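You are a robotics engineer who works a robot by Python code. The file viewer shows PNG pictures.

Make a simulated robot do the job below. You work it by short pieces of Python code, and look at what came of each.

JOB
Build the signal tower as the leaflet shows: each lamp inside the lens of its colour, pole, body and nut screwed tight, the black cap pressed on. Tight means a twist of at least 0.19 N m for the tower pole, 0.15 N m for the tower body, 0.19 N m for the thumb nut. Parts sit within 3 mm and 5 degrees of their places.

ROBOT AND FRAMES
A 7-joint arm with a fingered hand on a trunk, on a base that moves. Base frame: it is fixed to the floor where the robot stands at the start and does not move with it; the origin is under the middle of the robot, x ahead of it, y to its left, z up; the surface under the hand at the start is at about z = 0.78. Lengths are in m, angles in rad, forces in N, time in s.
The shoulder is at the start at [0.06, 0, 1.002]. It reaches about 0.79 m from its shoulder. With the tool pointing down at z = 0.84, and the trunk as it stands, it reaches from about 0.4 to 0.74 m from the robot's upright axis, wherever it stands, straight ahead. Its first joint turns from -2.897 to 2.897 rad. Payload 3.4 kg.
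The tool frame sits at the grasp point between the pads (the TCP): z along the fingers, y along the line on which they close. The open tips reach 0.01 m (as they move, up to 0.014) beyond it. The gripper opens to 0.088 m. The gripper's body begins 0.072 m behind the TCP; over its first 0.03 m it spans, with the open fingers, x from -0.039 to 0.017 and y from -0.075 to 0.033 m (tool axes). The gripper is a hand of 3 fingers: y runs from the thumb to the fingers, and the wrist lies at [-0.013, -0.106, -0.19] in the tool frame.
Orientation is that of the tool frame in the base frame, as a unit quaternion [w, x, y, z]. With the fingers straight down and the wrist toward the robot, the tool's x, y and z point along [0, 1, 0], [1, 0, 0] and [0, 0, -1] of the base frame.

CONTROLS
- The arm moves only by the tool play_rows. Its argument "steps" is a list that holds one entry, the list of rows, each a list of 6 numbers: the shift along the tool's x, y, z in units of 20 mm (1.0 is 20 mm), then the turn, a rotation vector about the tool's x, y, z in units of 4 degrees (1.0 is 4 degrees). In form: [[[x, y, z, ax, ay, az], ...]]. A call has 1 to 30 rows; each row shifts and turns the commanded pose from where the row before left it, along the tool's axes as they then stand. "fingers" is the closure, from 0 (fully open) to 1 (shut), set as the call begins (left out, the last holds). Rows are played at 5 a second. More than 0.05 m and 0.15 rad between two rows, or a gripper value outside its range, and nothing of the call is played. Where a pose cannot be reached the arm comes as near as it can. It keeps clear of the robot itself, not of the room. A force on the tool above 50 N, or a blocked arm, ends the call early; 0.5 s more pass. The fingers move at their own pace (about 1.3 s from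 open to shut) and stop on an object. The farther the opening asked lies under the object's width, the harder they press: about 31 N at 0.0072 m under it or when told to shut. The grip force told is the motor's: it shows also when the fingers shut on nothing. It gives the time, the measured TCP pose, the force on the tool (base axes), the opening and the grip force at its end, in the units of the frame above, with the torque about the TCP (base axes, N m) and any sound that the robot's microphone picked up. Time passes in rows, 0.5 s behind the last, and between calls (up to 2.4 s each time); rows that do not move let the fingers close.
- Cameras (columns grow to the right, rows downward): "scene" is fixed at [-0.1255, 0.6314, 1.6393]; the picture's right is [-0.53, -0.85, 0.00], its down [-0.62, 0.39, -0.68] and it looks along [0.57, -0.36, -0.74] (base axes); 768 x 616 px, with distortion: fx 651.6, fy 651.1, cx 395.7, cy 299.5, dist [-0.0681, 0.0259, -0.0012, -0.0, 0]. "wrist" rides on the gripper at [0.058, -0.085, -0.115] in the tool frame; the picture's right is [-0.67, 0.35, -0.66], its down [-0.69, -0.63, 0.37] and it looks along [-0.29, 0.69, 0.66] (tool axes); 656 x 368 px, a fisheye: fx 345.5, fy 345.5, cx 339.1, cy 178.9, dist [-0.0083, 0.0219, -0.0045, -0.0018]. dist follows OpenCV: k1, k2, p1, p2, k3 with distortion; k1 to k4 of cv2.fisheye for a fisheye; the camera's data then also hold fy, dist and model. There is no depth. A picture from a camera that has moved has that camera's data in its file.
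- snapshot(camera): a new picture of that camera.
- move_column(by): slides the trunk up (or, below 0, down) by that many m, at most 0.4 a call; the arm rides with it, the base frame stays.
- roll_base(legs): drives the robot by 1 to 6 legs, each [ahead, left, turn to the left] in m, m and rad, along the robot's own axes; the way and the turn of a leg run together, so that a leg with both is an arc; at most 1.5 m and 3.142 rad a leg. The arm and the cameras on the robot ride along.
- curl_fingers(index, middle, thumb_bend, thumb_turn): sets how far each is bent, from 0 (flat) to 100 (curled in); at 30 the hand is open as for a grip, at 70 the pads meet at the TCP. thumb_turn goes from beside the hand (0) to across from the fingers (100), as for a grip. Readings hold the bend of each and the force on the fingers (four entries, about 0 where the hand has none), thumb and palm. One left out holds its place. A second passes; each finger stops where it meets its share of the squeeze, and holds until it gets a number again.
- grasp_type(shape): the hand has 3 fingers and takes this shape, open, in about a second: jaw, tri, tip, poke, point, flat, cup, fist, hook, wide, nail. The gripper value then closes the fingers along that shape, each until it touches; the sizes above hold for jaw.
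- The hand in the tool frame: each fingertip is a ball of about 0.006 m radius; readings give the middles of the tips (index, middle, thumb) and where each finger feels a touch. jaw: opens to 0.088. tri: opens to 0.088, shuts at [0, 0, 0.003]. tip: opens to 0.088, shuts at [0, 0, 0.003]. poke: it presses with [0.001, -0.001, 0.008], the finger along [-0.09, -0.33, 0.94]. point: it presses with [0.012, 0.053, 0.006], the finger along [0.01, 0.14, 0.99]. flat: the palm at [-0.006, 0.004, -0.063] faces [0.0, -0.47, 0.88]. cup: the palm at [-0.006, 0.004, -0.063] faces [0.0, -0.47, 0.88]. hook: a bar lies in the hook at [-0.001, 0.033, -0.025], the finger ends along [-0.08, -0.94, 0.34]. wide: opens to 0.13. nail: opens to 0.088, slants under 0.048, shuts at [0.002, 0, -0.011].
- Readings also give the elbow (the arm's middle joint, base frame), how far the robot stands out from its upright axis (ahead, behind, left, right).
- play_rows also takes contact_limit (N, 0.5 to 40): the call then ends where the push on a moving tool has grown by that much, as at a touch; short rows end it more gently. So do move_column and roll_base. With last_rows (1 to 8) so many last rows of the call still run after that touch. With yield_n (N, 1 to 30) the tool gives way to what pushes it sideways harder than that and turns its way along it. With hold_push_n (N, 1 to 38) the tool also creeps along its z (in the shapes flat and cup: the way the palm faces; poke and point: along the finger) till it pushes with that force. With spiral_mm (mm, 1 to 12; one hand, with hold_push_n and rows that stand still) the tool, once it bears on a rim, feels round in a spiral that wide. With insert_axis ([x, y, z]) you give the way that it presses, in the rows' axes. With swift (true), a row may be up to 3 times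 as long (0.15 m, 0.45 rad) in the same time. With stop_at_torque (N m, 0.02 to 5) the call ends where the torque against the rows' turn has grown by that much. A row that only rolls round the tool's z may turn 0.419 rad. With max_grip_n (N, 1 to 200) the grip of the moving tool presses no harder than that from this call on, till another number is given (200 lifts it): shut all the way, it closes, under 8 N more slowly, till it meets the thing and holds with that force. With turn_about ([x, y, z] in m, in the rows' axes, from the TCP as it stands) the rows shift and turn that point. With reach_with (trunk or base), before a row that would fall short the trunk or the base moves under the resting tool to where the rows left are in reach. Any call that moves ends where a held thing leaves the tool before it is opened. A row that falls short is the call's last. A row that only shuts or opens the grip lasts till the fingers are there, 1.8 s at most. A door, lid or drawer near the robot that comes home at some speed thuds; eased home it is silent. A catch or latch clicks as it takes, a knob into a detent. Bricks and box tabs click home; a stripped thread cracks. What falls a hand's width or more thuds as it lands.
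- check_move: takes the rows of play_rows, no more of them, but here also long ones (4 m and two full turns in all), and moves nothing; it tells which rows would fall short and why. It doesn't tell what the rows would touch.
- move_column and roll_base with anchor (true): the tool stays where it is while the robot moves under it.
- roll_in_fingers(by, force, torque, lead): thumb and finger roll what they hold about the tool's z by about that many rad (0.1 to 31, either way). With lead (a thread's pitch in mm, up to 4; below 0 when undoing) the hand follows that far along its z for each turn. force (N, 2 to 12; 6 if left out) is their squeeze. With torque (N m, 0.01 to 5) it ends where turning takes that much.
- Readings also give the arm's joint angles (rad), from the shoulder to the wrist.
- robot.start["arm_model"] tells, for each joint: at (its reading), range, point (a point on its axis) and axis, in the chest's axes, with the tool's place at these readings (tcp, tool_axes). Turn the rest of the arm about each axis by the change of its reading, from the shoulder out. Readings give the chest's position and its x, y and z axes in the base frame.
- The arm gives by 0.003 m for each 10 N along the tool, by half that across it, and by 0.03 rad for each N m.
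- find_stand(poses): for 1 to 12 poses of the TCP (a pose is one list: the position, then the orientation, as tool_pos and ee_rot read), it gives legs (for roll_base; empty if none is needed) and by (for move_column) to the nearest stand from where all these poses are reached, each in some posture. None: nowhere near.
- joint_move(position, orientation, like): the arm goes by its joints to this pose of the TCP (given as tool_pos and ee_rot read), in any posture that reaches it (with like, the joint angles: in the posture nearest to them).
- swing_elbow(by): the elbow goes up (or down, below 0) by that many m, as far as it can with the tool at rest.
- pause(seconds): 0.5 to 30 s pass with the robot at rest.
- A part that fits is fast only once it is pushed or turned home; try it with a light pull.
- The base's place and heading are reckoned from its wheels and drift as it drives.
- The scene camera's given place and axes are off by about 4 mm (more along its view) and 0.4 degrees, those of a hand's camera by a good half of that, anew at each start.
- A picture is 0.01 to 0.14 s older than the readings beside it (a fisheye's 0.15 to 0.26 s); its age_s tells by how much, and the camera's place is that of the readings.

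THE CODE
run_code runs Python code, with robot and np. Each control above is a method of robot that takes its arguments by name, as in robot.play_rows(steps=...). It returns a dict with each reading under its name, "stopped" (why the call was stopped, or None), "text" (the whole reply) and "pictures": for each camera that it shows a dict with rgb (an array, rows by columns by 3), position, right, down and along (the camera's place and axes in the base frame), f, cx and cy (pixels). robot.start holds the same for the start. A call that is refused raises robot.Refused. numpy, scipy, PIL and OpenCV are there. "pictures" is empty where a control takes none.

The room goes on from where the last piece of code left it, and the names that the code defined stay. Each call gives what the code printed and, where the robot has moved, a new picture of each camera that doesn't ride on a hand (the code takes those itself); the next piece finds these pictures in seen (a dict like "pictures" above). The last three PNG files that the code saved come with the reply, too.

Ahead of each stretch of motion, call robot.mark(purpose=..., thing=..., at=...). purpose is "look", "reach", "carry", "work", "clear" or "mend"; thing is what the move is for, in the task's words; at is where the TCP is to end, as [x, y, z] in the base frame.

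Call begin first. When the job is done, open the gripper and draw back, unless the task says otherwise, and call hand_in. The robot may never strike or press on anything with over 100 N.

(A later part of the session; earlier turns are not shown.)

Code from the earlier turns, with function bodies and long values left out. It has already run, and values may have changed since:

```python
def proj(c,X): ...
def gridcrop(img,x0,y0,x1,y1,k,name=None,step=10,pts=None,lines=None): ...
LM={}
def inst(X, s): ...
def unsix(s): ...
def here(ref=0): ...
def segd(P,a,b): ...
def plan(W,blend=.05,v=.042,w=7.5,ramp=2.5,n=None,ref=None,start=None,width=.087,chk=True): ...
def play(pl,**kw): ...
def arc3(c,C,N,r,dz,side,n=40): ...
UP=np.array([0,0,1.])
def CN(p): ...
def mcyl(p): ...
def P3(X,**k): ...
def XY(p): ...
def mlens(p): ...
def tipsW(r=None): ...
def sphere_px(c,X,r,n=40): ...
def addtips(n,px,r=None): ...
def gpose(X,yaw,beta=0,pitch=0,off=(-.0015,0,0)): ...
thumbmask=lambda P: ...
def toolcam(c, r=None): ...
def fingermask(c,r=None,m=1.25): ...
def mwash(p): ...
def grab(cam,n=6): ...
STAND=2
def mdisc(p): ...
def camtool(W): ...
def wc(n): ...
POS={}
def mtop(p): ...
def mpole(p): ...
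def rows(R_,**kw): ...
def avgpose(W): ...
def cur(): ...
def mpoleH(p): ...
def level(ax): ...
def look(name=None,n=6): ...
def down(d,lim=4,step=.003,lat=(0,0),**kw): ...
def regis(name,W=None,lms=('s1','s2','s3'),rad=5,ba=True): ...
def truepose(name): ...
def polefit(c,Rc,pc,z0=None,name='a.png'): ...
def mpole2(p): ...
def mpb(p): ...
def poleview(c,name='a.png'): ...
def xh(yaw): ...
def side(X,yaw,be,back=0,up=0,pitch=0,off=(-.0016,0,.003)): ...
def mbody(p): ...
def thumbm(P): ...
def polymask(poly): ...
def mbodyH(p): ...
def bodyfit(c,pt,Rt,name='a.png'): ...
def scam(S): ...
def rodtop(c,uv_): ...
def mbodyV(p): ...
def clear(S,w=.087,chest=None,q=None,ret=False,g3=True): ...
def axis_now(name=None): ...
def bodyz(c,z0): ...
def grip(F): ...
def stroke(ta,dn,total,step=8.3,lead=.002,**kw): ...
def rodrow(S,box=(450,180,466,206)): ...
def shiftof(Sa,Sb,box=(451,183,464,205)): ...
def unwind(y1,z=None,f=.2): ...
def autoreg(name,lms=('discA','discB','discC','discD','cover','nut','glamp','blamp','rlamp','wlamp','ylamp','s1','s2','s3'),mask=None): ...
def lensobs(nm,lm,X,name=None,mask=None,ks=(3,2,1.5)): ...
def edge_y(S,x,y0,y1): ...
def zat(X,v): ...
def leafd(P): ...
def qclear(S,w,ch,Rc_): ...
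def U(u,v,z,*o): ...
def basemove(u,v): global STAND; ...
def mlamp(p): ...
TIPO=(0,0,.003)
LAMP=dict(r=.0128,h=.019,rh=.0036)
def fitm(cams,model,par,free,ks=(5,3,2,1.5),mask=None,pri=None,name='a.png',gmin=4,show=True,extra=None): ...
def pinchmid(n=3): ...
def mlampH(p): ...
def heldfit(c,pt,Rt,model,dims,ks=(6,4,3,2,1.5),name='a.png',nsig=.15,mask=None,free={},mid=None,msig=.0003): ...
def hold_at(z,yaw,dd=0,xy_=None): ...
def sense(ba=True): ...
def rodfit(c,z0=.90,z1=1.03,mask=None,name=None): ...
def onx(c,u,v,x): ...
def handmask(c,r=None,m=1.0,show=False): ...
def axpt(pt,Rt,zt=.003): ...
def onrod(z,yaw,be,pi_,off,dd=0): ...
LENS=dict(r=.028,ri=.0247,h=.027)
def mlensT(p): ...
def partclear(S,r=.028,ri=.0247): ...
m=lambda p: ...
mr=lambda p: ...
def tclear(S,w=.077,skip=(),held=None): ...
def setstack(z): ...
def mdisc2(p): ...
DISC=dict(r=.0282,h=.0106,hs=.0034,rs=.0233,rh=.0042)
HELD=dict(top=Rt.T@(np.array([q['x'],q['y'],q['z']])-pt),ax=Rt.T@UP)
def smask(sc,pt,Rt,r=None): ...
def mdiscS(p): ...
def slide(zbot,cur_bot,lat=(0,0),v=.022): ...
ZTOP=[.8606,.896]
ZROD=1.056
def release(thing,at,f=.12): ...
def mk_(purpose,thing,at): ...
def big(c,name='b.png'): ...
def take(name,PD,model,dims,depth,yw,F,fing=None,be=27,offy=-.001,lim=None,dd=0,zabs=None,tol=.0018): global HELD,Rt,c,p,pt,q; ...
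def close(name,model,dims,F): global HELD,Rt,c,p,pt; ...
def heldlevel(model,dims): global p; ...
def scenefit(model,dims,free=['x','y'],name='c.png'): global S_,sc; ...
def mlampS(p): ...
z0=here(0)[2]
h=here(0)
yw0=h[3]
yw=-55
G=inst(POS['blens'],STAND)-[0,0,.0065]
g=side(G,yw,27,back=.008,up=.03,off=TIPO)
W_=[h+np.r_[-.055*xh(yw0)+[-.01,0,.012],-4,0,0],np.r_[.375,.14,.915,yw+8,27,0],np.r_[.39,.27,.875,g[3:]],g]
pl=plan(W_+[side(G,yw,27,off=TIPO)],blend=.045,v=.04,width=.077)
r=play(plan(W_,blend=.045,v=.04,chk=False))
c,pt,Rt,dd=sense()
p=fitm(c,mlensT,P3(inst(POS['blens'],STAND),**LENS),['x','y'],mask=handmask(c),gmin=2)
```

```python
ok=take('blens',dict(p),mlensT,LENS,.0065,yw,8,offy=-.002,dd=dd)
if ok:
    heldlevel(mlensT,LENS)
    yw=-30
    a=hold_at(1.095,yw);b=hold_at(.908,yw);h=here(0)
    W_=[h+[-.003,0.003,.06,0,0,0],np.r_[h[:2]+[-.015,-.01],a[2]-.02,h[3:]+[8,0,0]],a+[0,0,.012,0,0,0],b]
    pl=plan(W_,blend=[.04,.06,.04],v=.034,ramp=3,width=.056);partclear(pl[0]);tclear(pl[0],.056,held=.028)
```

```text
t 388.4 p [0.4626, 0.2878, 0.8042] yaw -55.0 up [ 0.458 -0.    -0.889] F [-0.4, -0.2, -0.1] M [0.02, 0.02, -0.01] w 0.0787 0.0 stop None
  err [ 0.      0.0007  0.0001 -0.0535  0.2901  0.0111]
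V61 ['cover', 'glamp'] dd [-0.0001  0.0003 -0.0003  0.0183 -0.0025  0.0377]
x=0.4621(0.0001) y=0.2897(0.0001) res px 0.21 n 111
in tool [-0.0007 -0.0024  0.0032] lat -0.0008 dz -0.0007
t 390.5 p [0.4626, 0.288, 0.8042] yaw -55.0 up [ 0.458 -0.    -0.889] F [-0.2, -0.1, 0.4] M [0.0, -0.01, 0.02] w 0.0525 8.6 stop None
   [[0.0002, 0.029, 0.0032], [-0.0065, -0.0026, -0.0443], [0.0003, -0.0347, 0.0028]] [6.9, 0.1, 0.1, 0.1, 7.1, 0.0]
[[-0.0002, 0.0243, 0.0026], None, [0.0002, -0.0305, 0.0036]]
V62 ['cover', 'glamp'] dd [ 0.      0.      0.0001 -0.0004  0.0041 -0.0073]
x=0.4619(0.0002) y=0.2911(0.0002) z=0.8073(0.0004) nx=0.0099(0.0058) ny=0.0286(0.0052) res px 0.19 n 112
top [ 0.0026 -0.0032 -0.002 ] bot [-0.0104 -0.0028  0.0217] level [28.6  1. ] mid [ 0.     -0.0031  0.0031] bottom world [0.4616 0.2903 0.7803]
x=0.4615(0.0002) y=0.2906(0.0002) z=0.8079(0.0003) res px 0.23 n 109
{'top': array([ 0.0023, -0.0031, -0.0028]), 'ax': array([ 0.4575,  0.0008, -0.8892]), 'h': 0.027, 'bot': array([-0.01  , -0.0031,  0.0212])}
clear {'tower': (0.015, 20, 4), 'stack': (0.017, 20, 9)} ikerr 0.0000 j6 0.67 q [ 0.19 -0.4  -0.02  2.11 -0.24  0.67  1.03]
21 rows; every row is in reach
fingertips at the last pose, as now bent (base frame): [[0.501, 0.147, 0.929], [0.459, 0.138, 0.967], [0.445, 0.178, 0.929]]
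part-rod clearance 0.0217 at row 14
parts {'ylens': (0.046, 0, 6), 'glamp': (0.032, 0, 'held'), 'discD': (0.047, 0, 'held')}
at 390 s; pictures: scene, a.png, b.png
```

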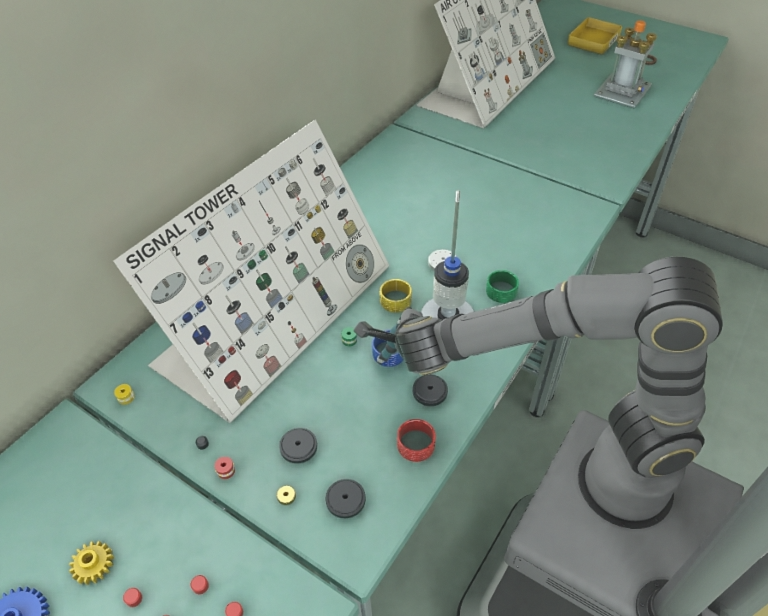

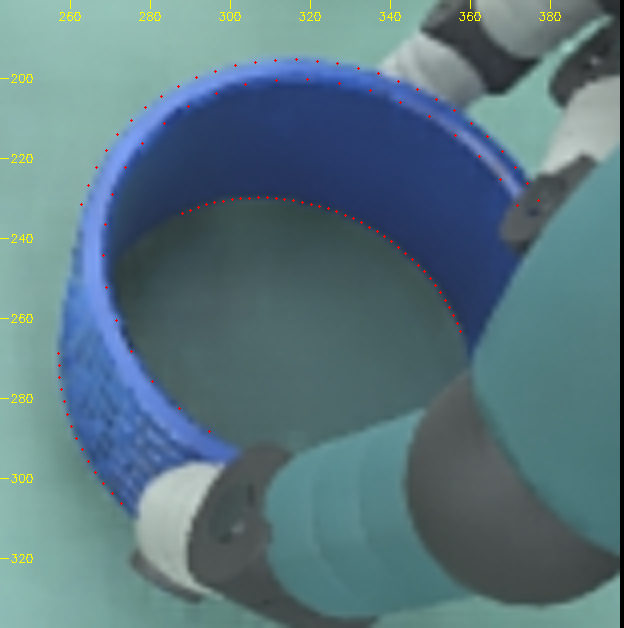

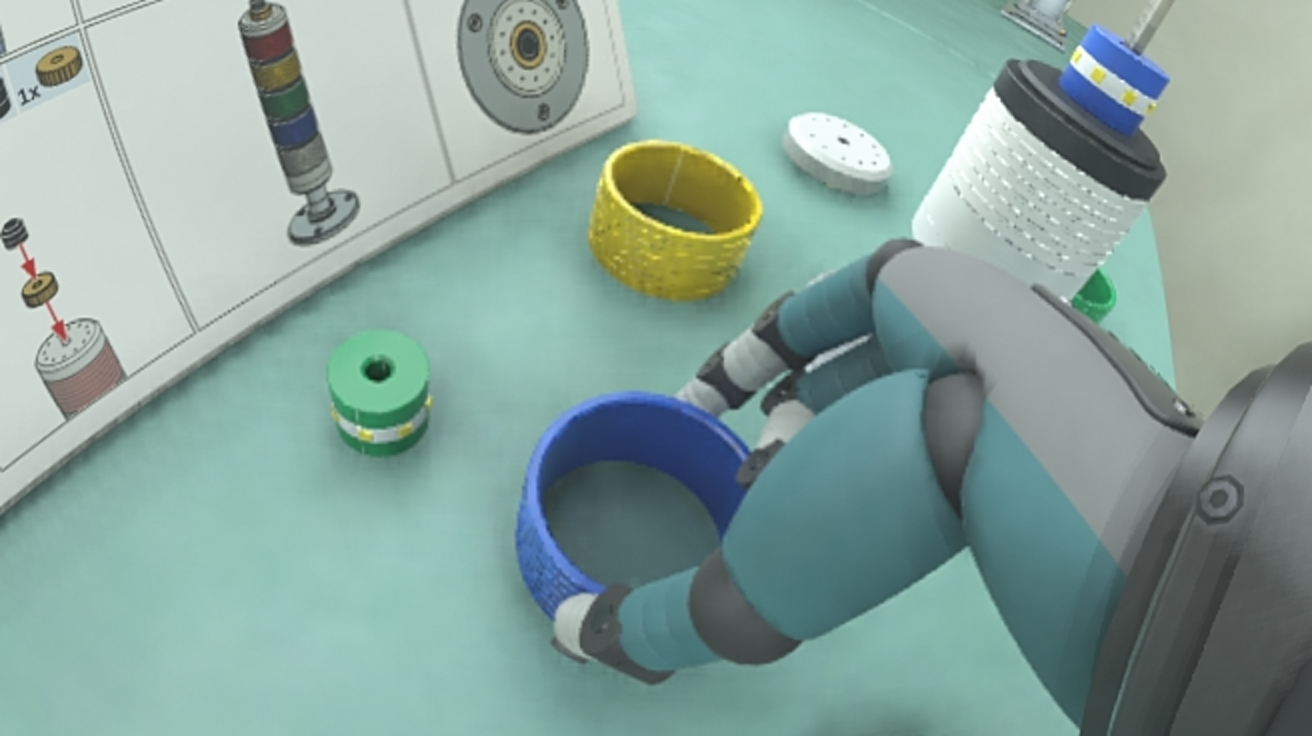

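```python
yw=-45
a=hold_at(1.095,yw);b=hold_at(.908,yw);h=here(0)
W_=[h+[-.003,0.003,.06,0,0,0],np.r_[h[:2]+[-.012,-.01],a[2]-.02,h[3:]+[4,0,0]],a+[0,0,.012,0,0,0],b]
pl=plan(W_,blend=[.04,.06,.04],v=.034,ramp=3,width=.056);partclear(pl[0])
mk_('carry','blue lens',hold_at(.893,yw))
r=play(pl);print(r['joint angles'])
c,pt,Rt,dd=sense()
def rodmask(c,z0):
    X=inst(LM['stud'],STAND);P=np.array([np.r_[X[:2],z] for z in np.linspace(z0,ZROD,40)]);U_=proj(c,P);R_=.0036/np.linalg.norm(P-c['position'],axis=1)*345+1.5
    return lambda Q:np.any(np.linalg.norm(Q[:,None]-U_[None],axis=2)<R_[None],1)
def lensoffset():
    global p
    hm=handmask(c);rm=rodmask(c,ZTOP[-1]+.019);mk=lambda P:hm(P)|rm(P)
    p=heldfit(c,pt,Rt,mlensT,dict(LENS),mask=mk,nsig=.03)
    X=inst(LM['stud'],STAND);z=ZTOP[-1]
    m=lambda p:[(CN(p)[0],UP,.028,0,(140,215))]+[('line',np.r_[p['x'],p['y'],z+.025],np.r_[p['x'],p['y'],min(z+.09,1.03)],.003,s) for s in (1,-1)]
    q=fitm(c,m,P3([X[0],X[1],z-.003]),['x','y'],ks=(3,2,1.5),mask=hm,gmin=2,name='c.png')
    b=pt+Rt@HELD['bot'];print('axis',X,'lens-axis',(b-X)[:2].round(4),'lens-disc',(b[:2]-[q['x'],q['y']]).round(4));big(c);return b,np.array([q['x'],q['y']])
b,qd=lensoffset()
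```

```text
clear {'tower': (0.015, 20, 4), 'stack': (0.017, 20, 9)} ikerr 0.0000 j6 0.82 q [ 0.07 -0.37 -0.    2.09 -0.58  0.82  1.58]
21 rows; every row is in reach
fingertips at the last pose, as now bent (base frame): [[0.496, 0.14, 0.929], [0.454, 0.143, 0.968], [0.45, 0.185, 0.929]]
part-rod clearance 0.0217 at row 14
t 395.6 p [0.4735, 0.1603, 0.9316] yaw -44.9 up [ 0.456 -0.002 -0.89 ] F [-0.3, -0.4, -0.3] M [0.0, 0.05, 0.0] w 0.0502 8.1 stop None
  err [-0.0012  0.0005  0.0001  0.1446 -0.1242  0.179 ]
[-0.651, -0.457, -0.545, 2.091, -0.915, 1.0, 1.808]
V63 ['glamp', 's1'] dd [-0.0003  0.0008 -0.      0.0599  0.0374  0.0777]
x=0.4736(0.0002) y=0.1616(0.0001) z=0.9346(0.0004) nx=0.0033(0.0061) ny=0.0205(0.0046) res px 0.19 n 95
top [ 0.0027 -0.0027 -0.0022] bot [-0.01   -0.0024  0.0216] level [28.   0.8] mid [ 0.0001 -0.0026  0.003 ] bottom world [0.4735 0.1611 0.9076]
x=0.4741(0.0001) y=0.1621(0.0001) res px 0.15 n 80
axis [0.4731 0.1626 0.8065] lens-axis [ 0.0004 -0.0016] lens-disc [-0.0006 -0.001 ]
at 396 s; pictures: scene, a.png, c.png, b.png
```

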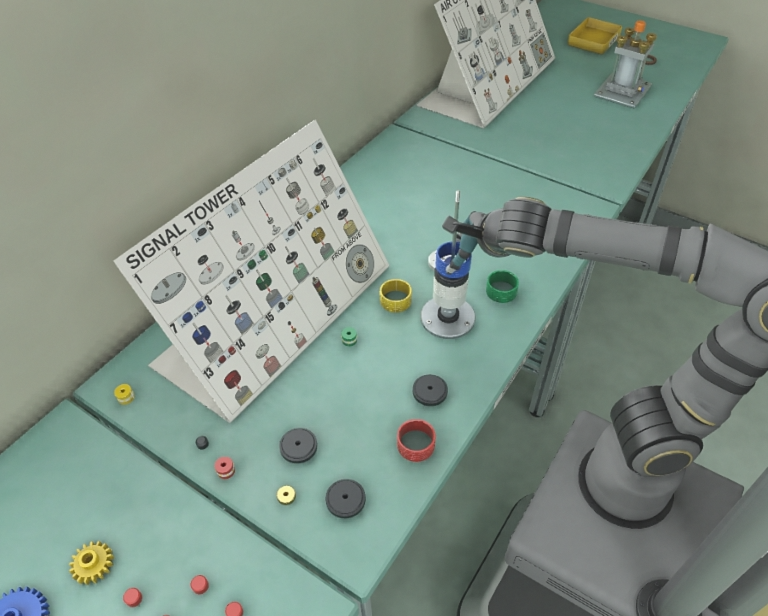

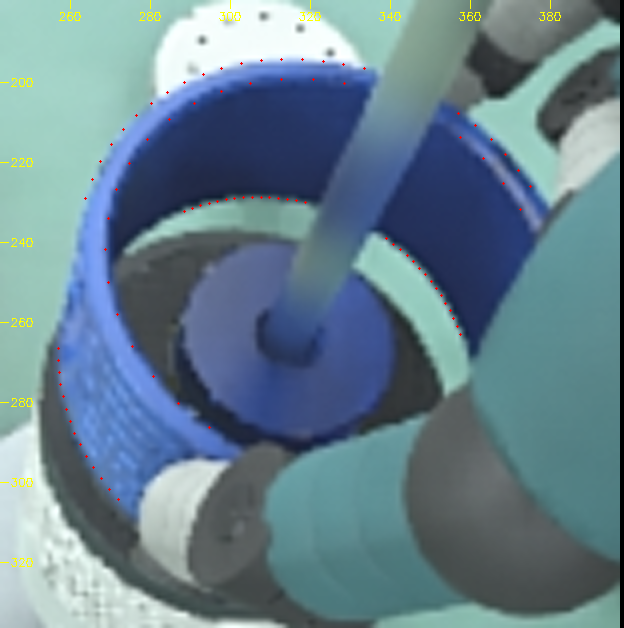

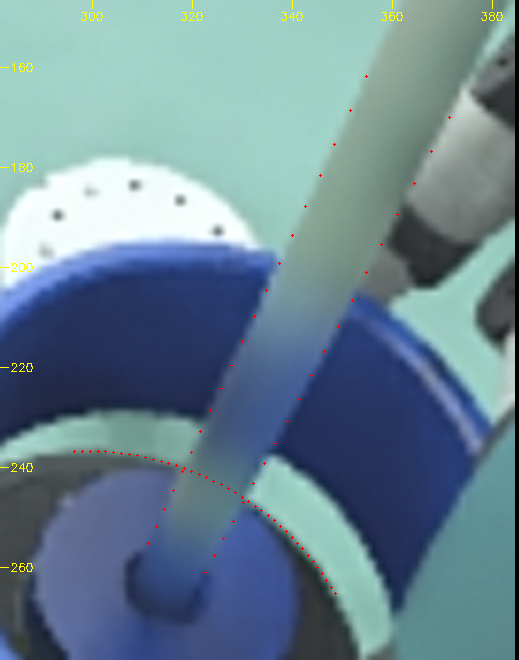

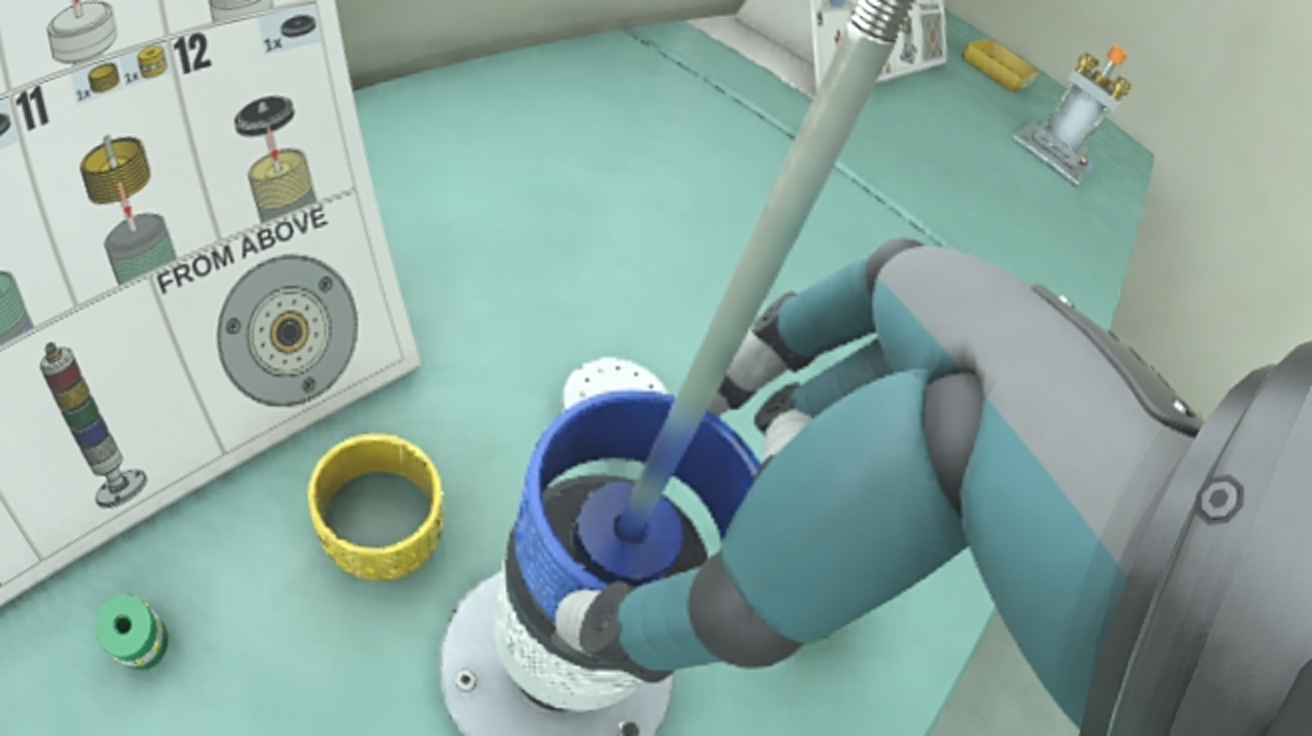

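```python
def seatlens(b,qd):
    global c,pt,Rt,dd,p
    z0=here(0)[2];d=b[2]-(ZTOP[-1]-.003)
    r=down(d+.004,lim=3.5,lat=tuple(qd-b[:2]))
    print('sank %.4f of %.4f'%(z0-here(0)[2],d))
    c,pt,Rt,dd=sense();hm=handmask(c);rm=rodmask(c,ZTOP[-1]+.019)
    mr=lambda p:[(CN(p)[0],UP,.0276,0,(110,260)),(CN(p)[0],UP,.0247,0,'all'),(CN(p)[0],UP,.028,-.027,(-65,65))]
    q=fitm(c,mr,P3(pt+Rt@HELD['top']),['x','y'],ks=(3,2,1.5),mask=lambda P:hm(P)|rm(P),gmin=2,name='a.png');print('top z',q['z'],'expected',ZTOP[-1]+.0243)
    S_=grab('scene',6);u_=proj(scam(S_),np.r_[inst(LM['stud'],STAND)[:2],ZTOP[-1]])[0].astype(int);gridcrop(S_['rgb'],u_[0]-38,u_[1]-45,u_[0]+38,u_[1]+45,9,'c.png',step=20)
seatlens(b,qd)
```

```text
t 397.8 p [0.4752, 0.1594, 0.9179] yaw -44.8 up [ 0.458 -0.001 -0.889] F [0.2, -0.1, 2.5] M [0.0, 0.01, 0.02] w 0.0508 8.4 stop stopped in row 8: the force on the tool changed by as much as was asked; the commanded pose now lies on the row's line, as far along as the tool got
  err [ 0.0003 -0.0011  0.0052  0.0387  0.1175 -0.0548]
sank 0.0135 of 0.0146
V64 ['glamp', 's1'] dd [ 0.0003 -0.0003  0.0002 -0.0207  0.0063 -0.0394]
x=0.4751(0.0001) y=0.1621(0.0001) res px 0.33 n 65
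top z 0.9211251995251161 expected 0.9203
at 398 s; pictures: scene, a.png, c.png
```

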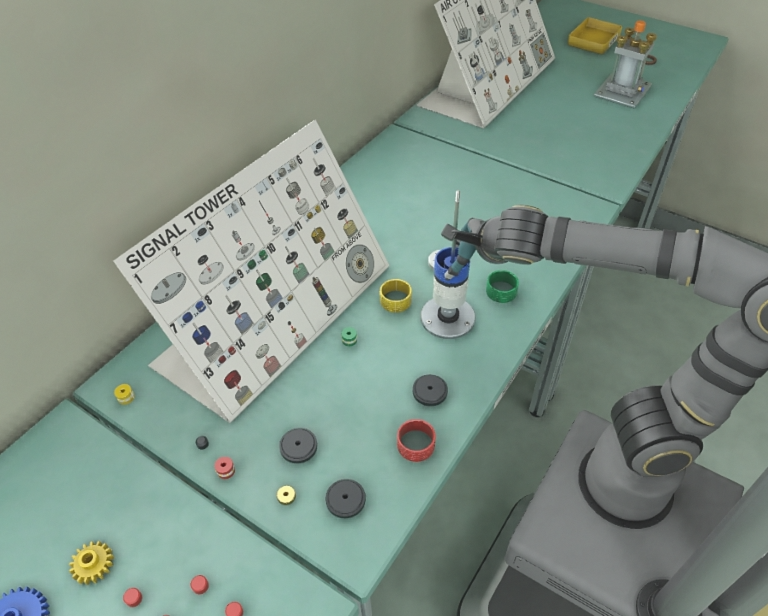

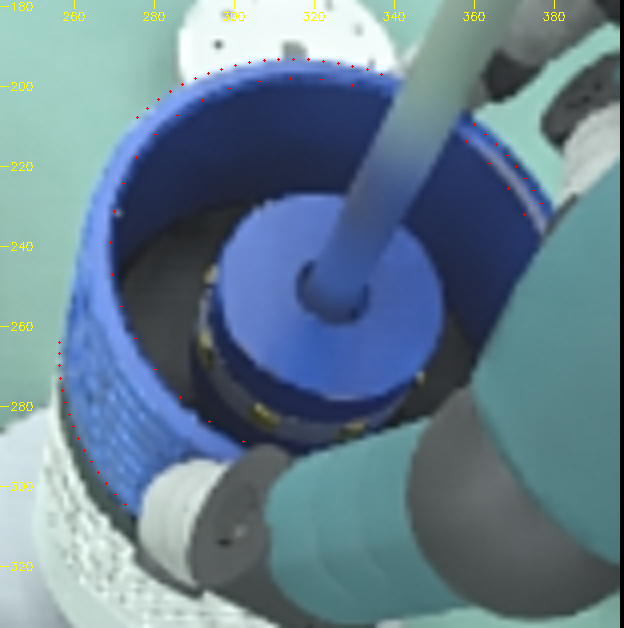

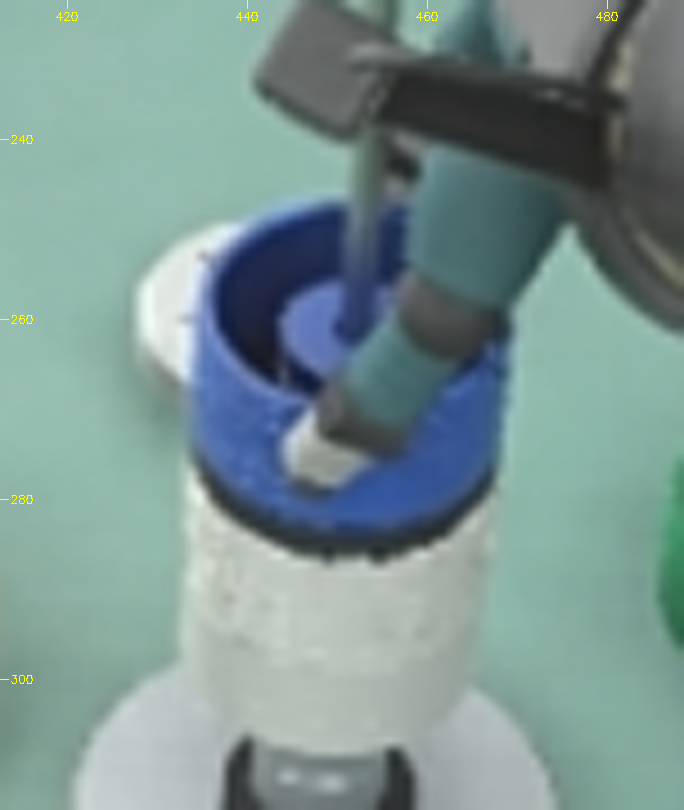

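```python
setstack(.921);h=here(0);yw0=h[3]
for yw in(-45,-55):
    G=inst(LM['discD'],STAND);G[2]=.7872
    g=side(G,yw,27,back=.006,up=.028,off=TIPO)
    W_=[h+np.r_[-.075*xh(yw0)+[-.01,0.005,.025],0,0,0],np.r_[.355,.19,.91,yw,27,0],g+[0,-.005,.02,0,0,0],g]
    print(yw);pl=plan(W_+[side(G,yw,27,off=TIPO)],blend=.045,v=.04,width=.077);tclear(pl[0],skip=['discD'])
    for k in (2,4):clear(pl[0][k:k+2],.077)
```

```text
-45
clear {'tower': (0.024, 0, 4), 'stack': (0.009, 0, 9)} ikerr 0.0000 j6 0.93 q [-0.52 -0.25  0.09  2.47 -0.96  0.93  2.59]
11 rows; every row is in reach
fingertips at the last pose, as now bent (base frame): [[0.378, 0.259, 0.787], [0.335, 0.259, 0.831], [0.334, 0.303, 0.787]]
parts {'rlens': (0.018, 10, 8)}
clear {'tower': (0.06, 0, 6), 'stack': (0.041, 1, 6)} ikerr 0.0000 j6 1.09 q [-0.42 -0.76 -0.23  2.33 -0.83  1.12  1.8 ]
clear {'tower': (0.063, 0, 6), 'stack': (0.039, 0, 6)} ikerr 0.0000 j6 1.18 q [-0.54 -0.69 -0.1   2.41 -0.83  1.18  2.07]
-55
clear {'tower': (0.024, 0, 4), 'stack': (0.009, 0, 9)} ikerr 0.0000 j6 0.93 q [-0.58 -0.16  0.07  2.38 -0.91  1.08  2.72]
11 rows; every row is in reach
fingertips at the last pose, as now bent (base frame): [[0.375, 0.255, 0.787], [0.332, 0.263, 0.831], [0.339, 0.307, 0.787]]
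parts {'rlens': (0.014, 10, 8)}
clear {'tower': (0.061, 0, 6), 'stack': (0.043, 0, 6)} ikerr 0.0000 j6 1.10 q [-0.41 -0.72 -0.2   2.32 -0.84  1.16  1.88]
clear {'tower': (0.069, 0, 6), 'stack': (0.045, 0, 6)} ikerr 0.0000 j6 1.27 q [-0.53 -0.6  -0.05  2.35 -0.82  1.28  2.24]
at 398 s; pictures: scene
```

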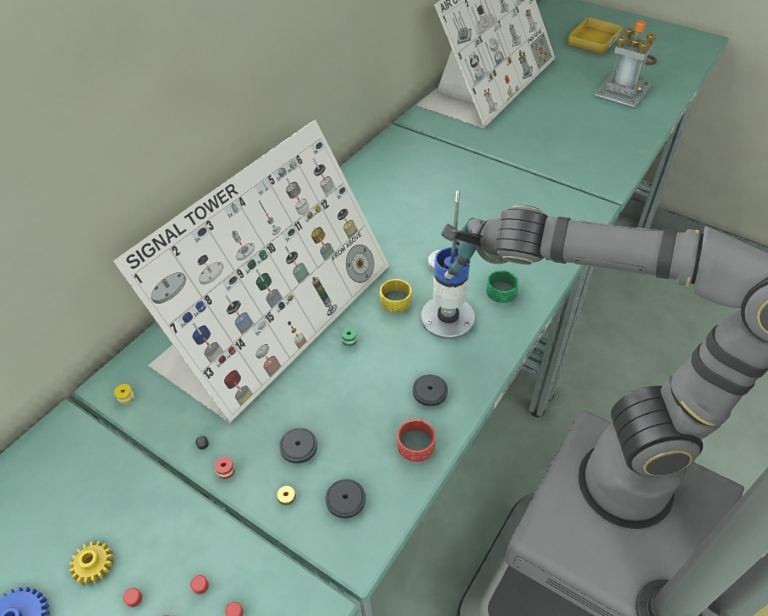

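```python
yw=-42
g=side(G,yw,27,back=.006,up=.028,off=TIPO)
W_=[h+np.r_[-.075*xh(yw0)+[-.01,0.005,.025],0,0,0],np.r_[.355,.19,.91,yw,27,0],g+[0,-.005,.02,0,0,0],g]
pl=plan(W_+[side(G,yw,27,off=TIPO)],blend=.045,v=.04,width=.077);tclear(pl[0],skip=['discD'])
release('blue lens',W_[0])
mk_('reach','black disc',side(G,yw,27,off=TIPO))
r=play(plan(W_,blend=.045,v=.04,chk=False));print(r['joint angles'])
c,pt,Rt,dd=sense()
p=fitm(c,mdisc2,P3(inst(LM['discD'],STAND),**DISC),['x','y'],mask=handmask(c),gmin=1.5);print(inst(LM['discD'],STAND))
p2=fitm(c,mdisc2,p,['x','y','z'],mask=handmask(c),gmin=1.5,name=None)
big(c)
```

```text
clear {'tower': (0.024, 0, 4), 'stack': (0.009, 0, 9)} ikerr 0.0000 j6 0.89 q [-0.49 -0.28  0.1   2.49 -0.97  0.89  2.55]
11 rows; every row is in reach
fingertips at the last pose, as now bent (base frame): [[0.38, 0.26, 0.786], [0.336, 0.258, 0.83], [0.333, 0.302, 0.786]]
parts {'rlens': (0.019, 10, 8)}
t 399.3 p [0.4751, 0.1603, 0.9176] yaw -44.8 up [ 0.458 -0.001 -0.889] F [-0.7, -0.7, 1.1] M [-0.01, 0.02, -0.01] w 0.0787 0.2 stop None
t 402.3 p [0.3557, 0.2728, 0.819] yaw -42.2 up [ 0.457  0.001 -0.89 ] F [0.8, -0.9, 0.8] M [-0.01, -0.03, 0.03] w 0.0787 0.0 stop None
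  err [ 0.0017  0.0007  0.0011 -0.2017  0.1783 -0.0292]
[-0.857, -0.374, -0.222, 2.457, -1.0, 1.044, 2.508]
V65 ['glamp', 's1'] dd [-0.0001  0.0007 -0.0005  0.0557  0.0077  0.0666]
x=0.3592(0.0001) y=0.2780(0.0001) res px 0.23 n 133
[0.3589 0.2777 0.7933]
x=0.3599(0.0002) y=0.2777(0.0001) z=0.7919(0.0004) res px 0.17 n 133
at 402 s; pictures: scene, a.png, b.png
```

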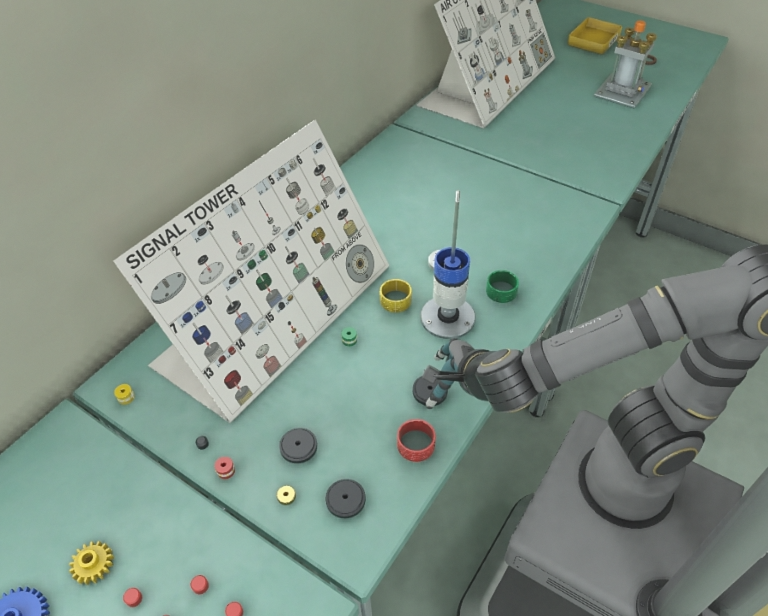

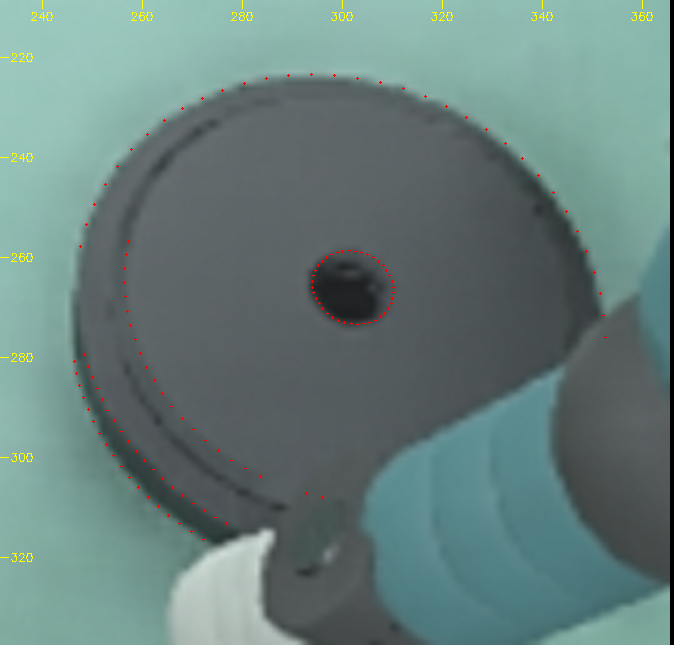

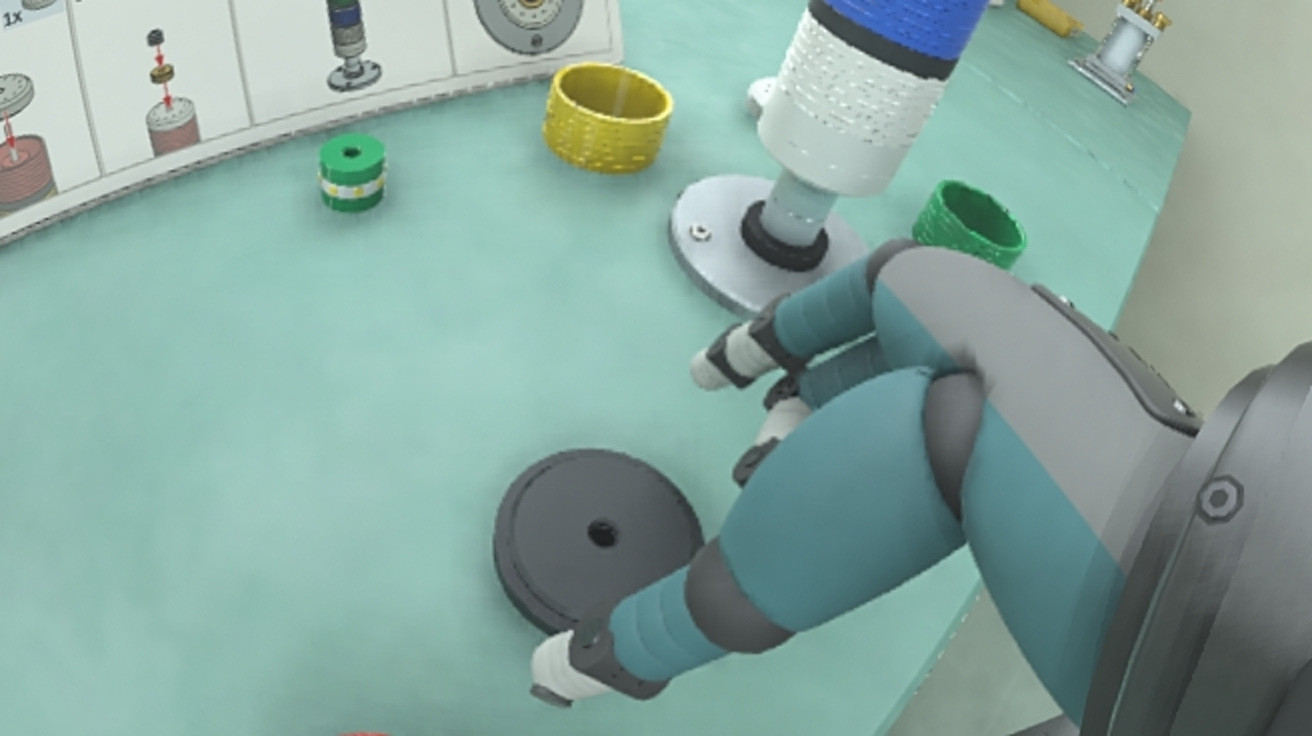

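```python
ok=take('discD',dict(p2),mdisc2,DISC,.0054,yw,12,offy=-.002,lim=2.5,dd=dd)
if ok:
    heldlevel(mdisc2,DISC)
    yw=-25
    a=hold_at(1.067,yw);h=here(0)
    W_=[h+[0.003,-.003,.06,0,0,0],np.r_[a[:2]+(h[:2]-a[:2])*.6,a[2]+.012,a[3:]+[-6,0,0]],a+[0,0,.02,0,0,0],a]
    pl=plan(W_,blend=[.04,.05,.02],v=.036,ramp=3,width=.056);partclear(pl[0],.028,.004);tclear(pl[0],.056,held=.028)
```

```text
t 404.6 p [0.3593, 0.275, 0.7889] yaw -42.2 up [ 0.449  0.001 -0.894] F [-0.3, -0.4, 0.6] M [0.0, 0.01, 0.02] w 0.0791 0.1 stop stopped in row 7: the force on the tool changed by as much as was asked; the commanded pose now lies on the row's line, as far along as the tool got
  err [-0.0011 -0.0011  0.0002 -0.2628 -0.3273 -0.119 ]
V66 ['glamp'] dd [ 0.0003 -0.0001  0.0004 -0.0061  0.0329 -0.0434]
x=0.3601(0.0001) y=0.2770(0.0001) res px 0.27 n 142
in tool [ 0.0008 -0.0004  0.0025] lat 0.0002 dz 0.0006
t 405.7 p [0.359, 0.2763, 0.7899] yaw -42.1 up [ 0.449  0.001 -0.894] F [-0.2, 0.4, 4.2] M [0.01, 0.03, 0.0] w 0.0587 0.0 stop None
t 406.5 p [0.359, 0.276, 0.7902] yaw -42.1 up [ 0.449  0.001 -0.894] F [-0.2, -0.9, 4.1] M [0.09, 0.07, 0.01] w 0.0498 12.0 stop None
   [[0.0006, 0.0296, 0.0031], [-0.0061, -0.0036, -0.0415], [0.0007, -0.0332, 0.0024]] [10.4, 0.0, 0.0, 0.0, 12.6, 0.0]
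[[-0.0001, 0.0263, 0.0043], None, [-0.0001, -0.0315, 0.0041]]
V67 ['glamp', 's1'] dd [ 0.0004 -0.0004  0.0008 -0.0169  0.0117 -0.0881]
x=0.3589(0.0002) y=0.2779(0.0001) z=0.7943(0.0004) nx=0.0080(0.0079) ny=-0.0114(0.0080) res px 0.20 n 120
top [ 0.0029 -0.0021 -0.0039] bot [-0.0018 -0.0022  0.0056] level [26.5 -0.7] mid [-0.0001 -0.0026  0.0042] bottom world [0.3588 0.278  0.7837]
x=0.3590(0.0002) y=0.2777(0.0001) z=0.7939(0.0003) res px 0.19 n 117
{'top': array([ 0.0028, -0.0018, -0.0035]), 'ax': array([ 0.4494, -0.001 , -0.8933]), 'h': 0.0106, 'bot': array([-0.002 , -0.0018,  0.006 ])}
clear {'tower': (0.024, 11, 6), 'stack': (0.058, 4, 5)} ikerr 0.0000 j6 0.96 q [-0.05 -0.3  -0.22  1.56 -0.19  1.11  0.86]
15 rows; every row is in reach
fingertips at the last pose, as now bent (base frame): [[0.502, 0.15, 1.069], [0.46, 0.139, 1.106], [0.444, 0.176, 1.07]]
part-rod clearance 0.0110 at row 13
parts {'rlens': (0.032, 0, 8)}
at 407 s; pictures: scene, a.png, b.png
```

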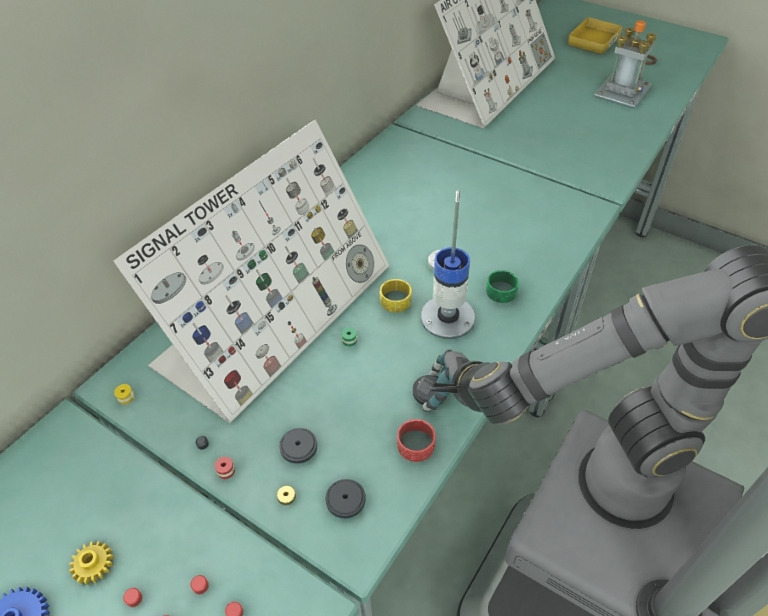

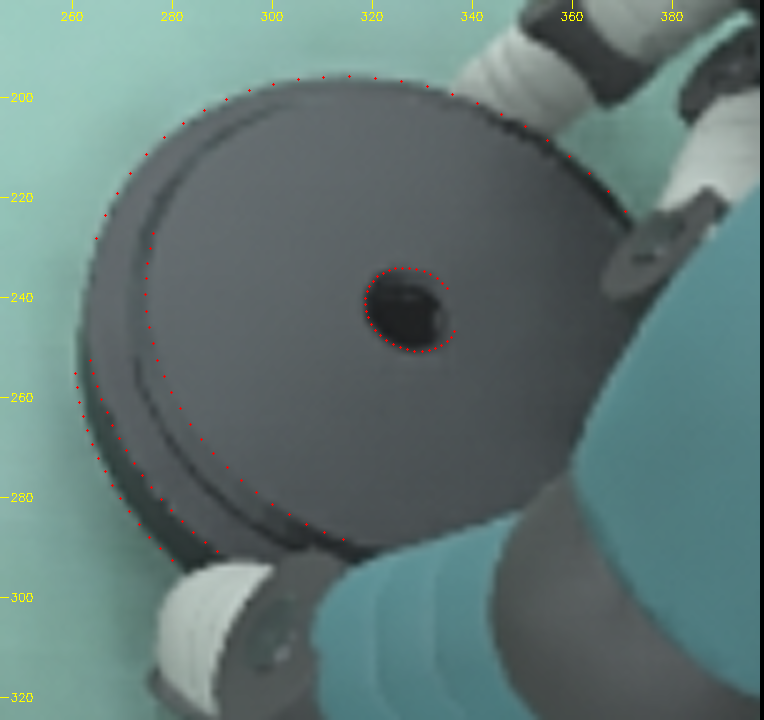

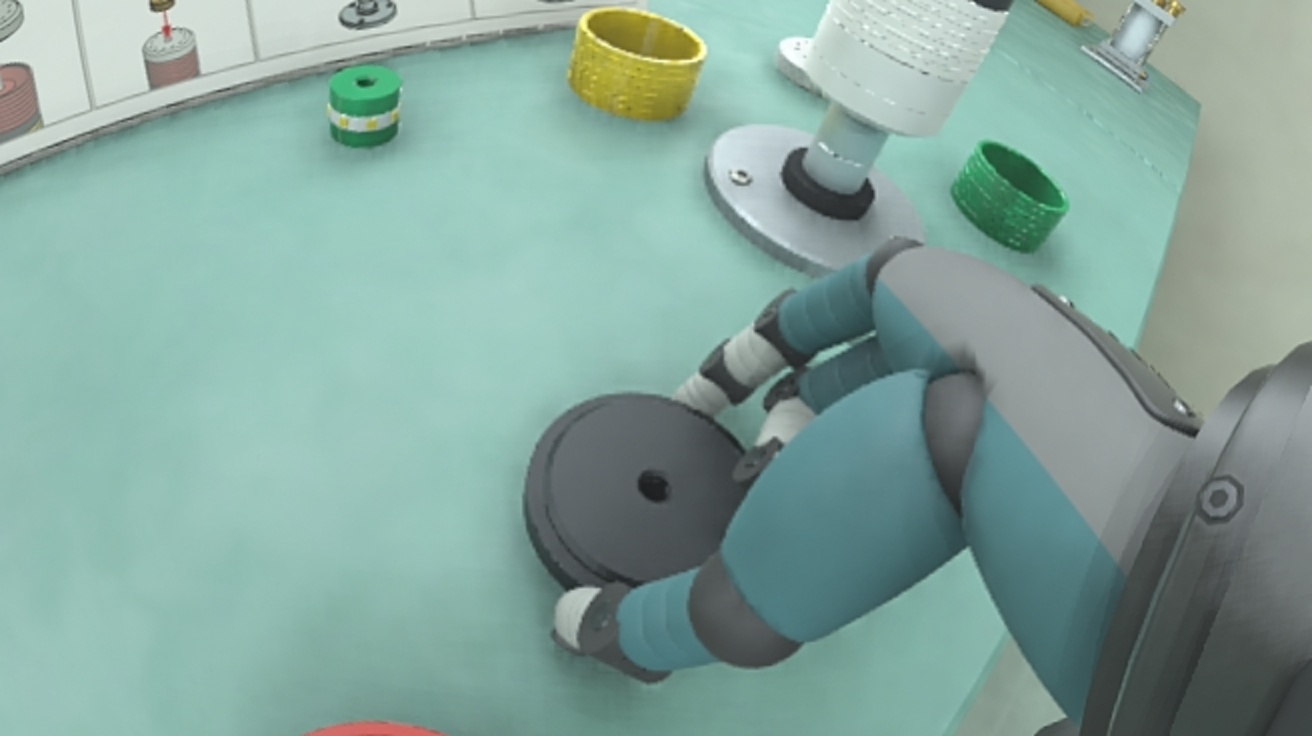

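```python
mk_('carry','black disc',hold_at(.921,yw))
r=play(pl);print(r['joint angles'])
c,pt,Rt,dd=sense()
p=heldfit(c,pt,Rt,mdisc2,dict(DISC),ks=(4,3,2,1.5),nsig=.03)
es,ew=scenefit(mdiscS,DISC);print(es,ew)
big(c)
```

```text
t 410.2 p [0.4729, 0.1602, 1.0712] yaw -24.9 up [ 0.456 -0.007 -0.89 ] F [-0.5, 0.9, -0.2] M [0.01, 0.03, 0.02] w 0.0493 11.9 stop None
  err [-0.0015 -0.0008 -0.002   0.0564  0.4351  0.338 ]
[-0.993, -0.522, -0.74, 1.567, -0.733, 1.264, 1.199]
V68 ['glamp', 's1'] dd [ 0.0001  0.      0.0001 -0.009   0.0185 -0.0163]
x=0.4726(0.0002) y=0.1622(0.0001) z=1.0760(0.0003) nx=0.0138(0.0071) ny=-0.0140(0.0077) res px 0.19 n 121
top [ 0.0031 -0.0015 -0.0036] bot [-0.0017 -0.0017  0.0059] level [26.7 -0.7] mid [ 0.0004 -0.0019  0.0036] bottom world [0.4725 0.1623 1.0654]
x=0.4712(0.0002) y=0.1622(0.0002) res px 0.10 n 127
a=-0.0002(0.0004) b=-0.0006(0.0004) res px 0.10 n 42
offset scene lat -0.0008 along -0.0015 | wrist lat -0.0006 along -0.0003 z 1.0654
[-0.0017  0.0002] [-0.0006 -0.0003]
at 410 s; pictures: scene, a.png, c.png, b.png
```

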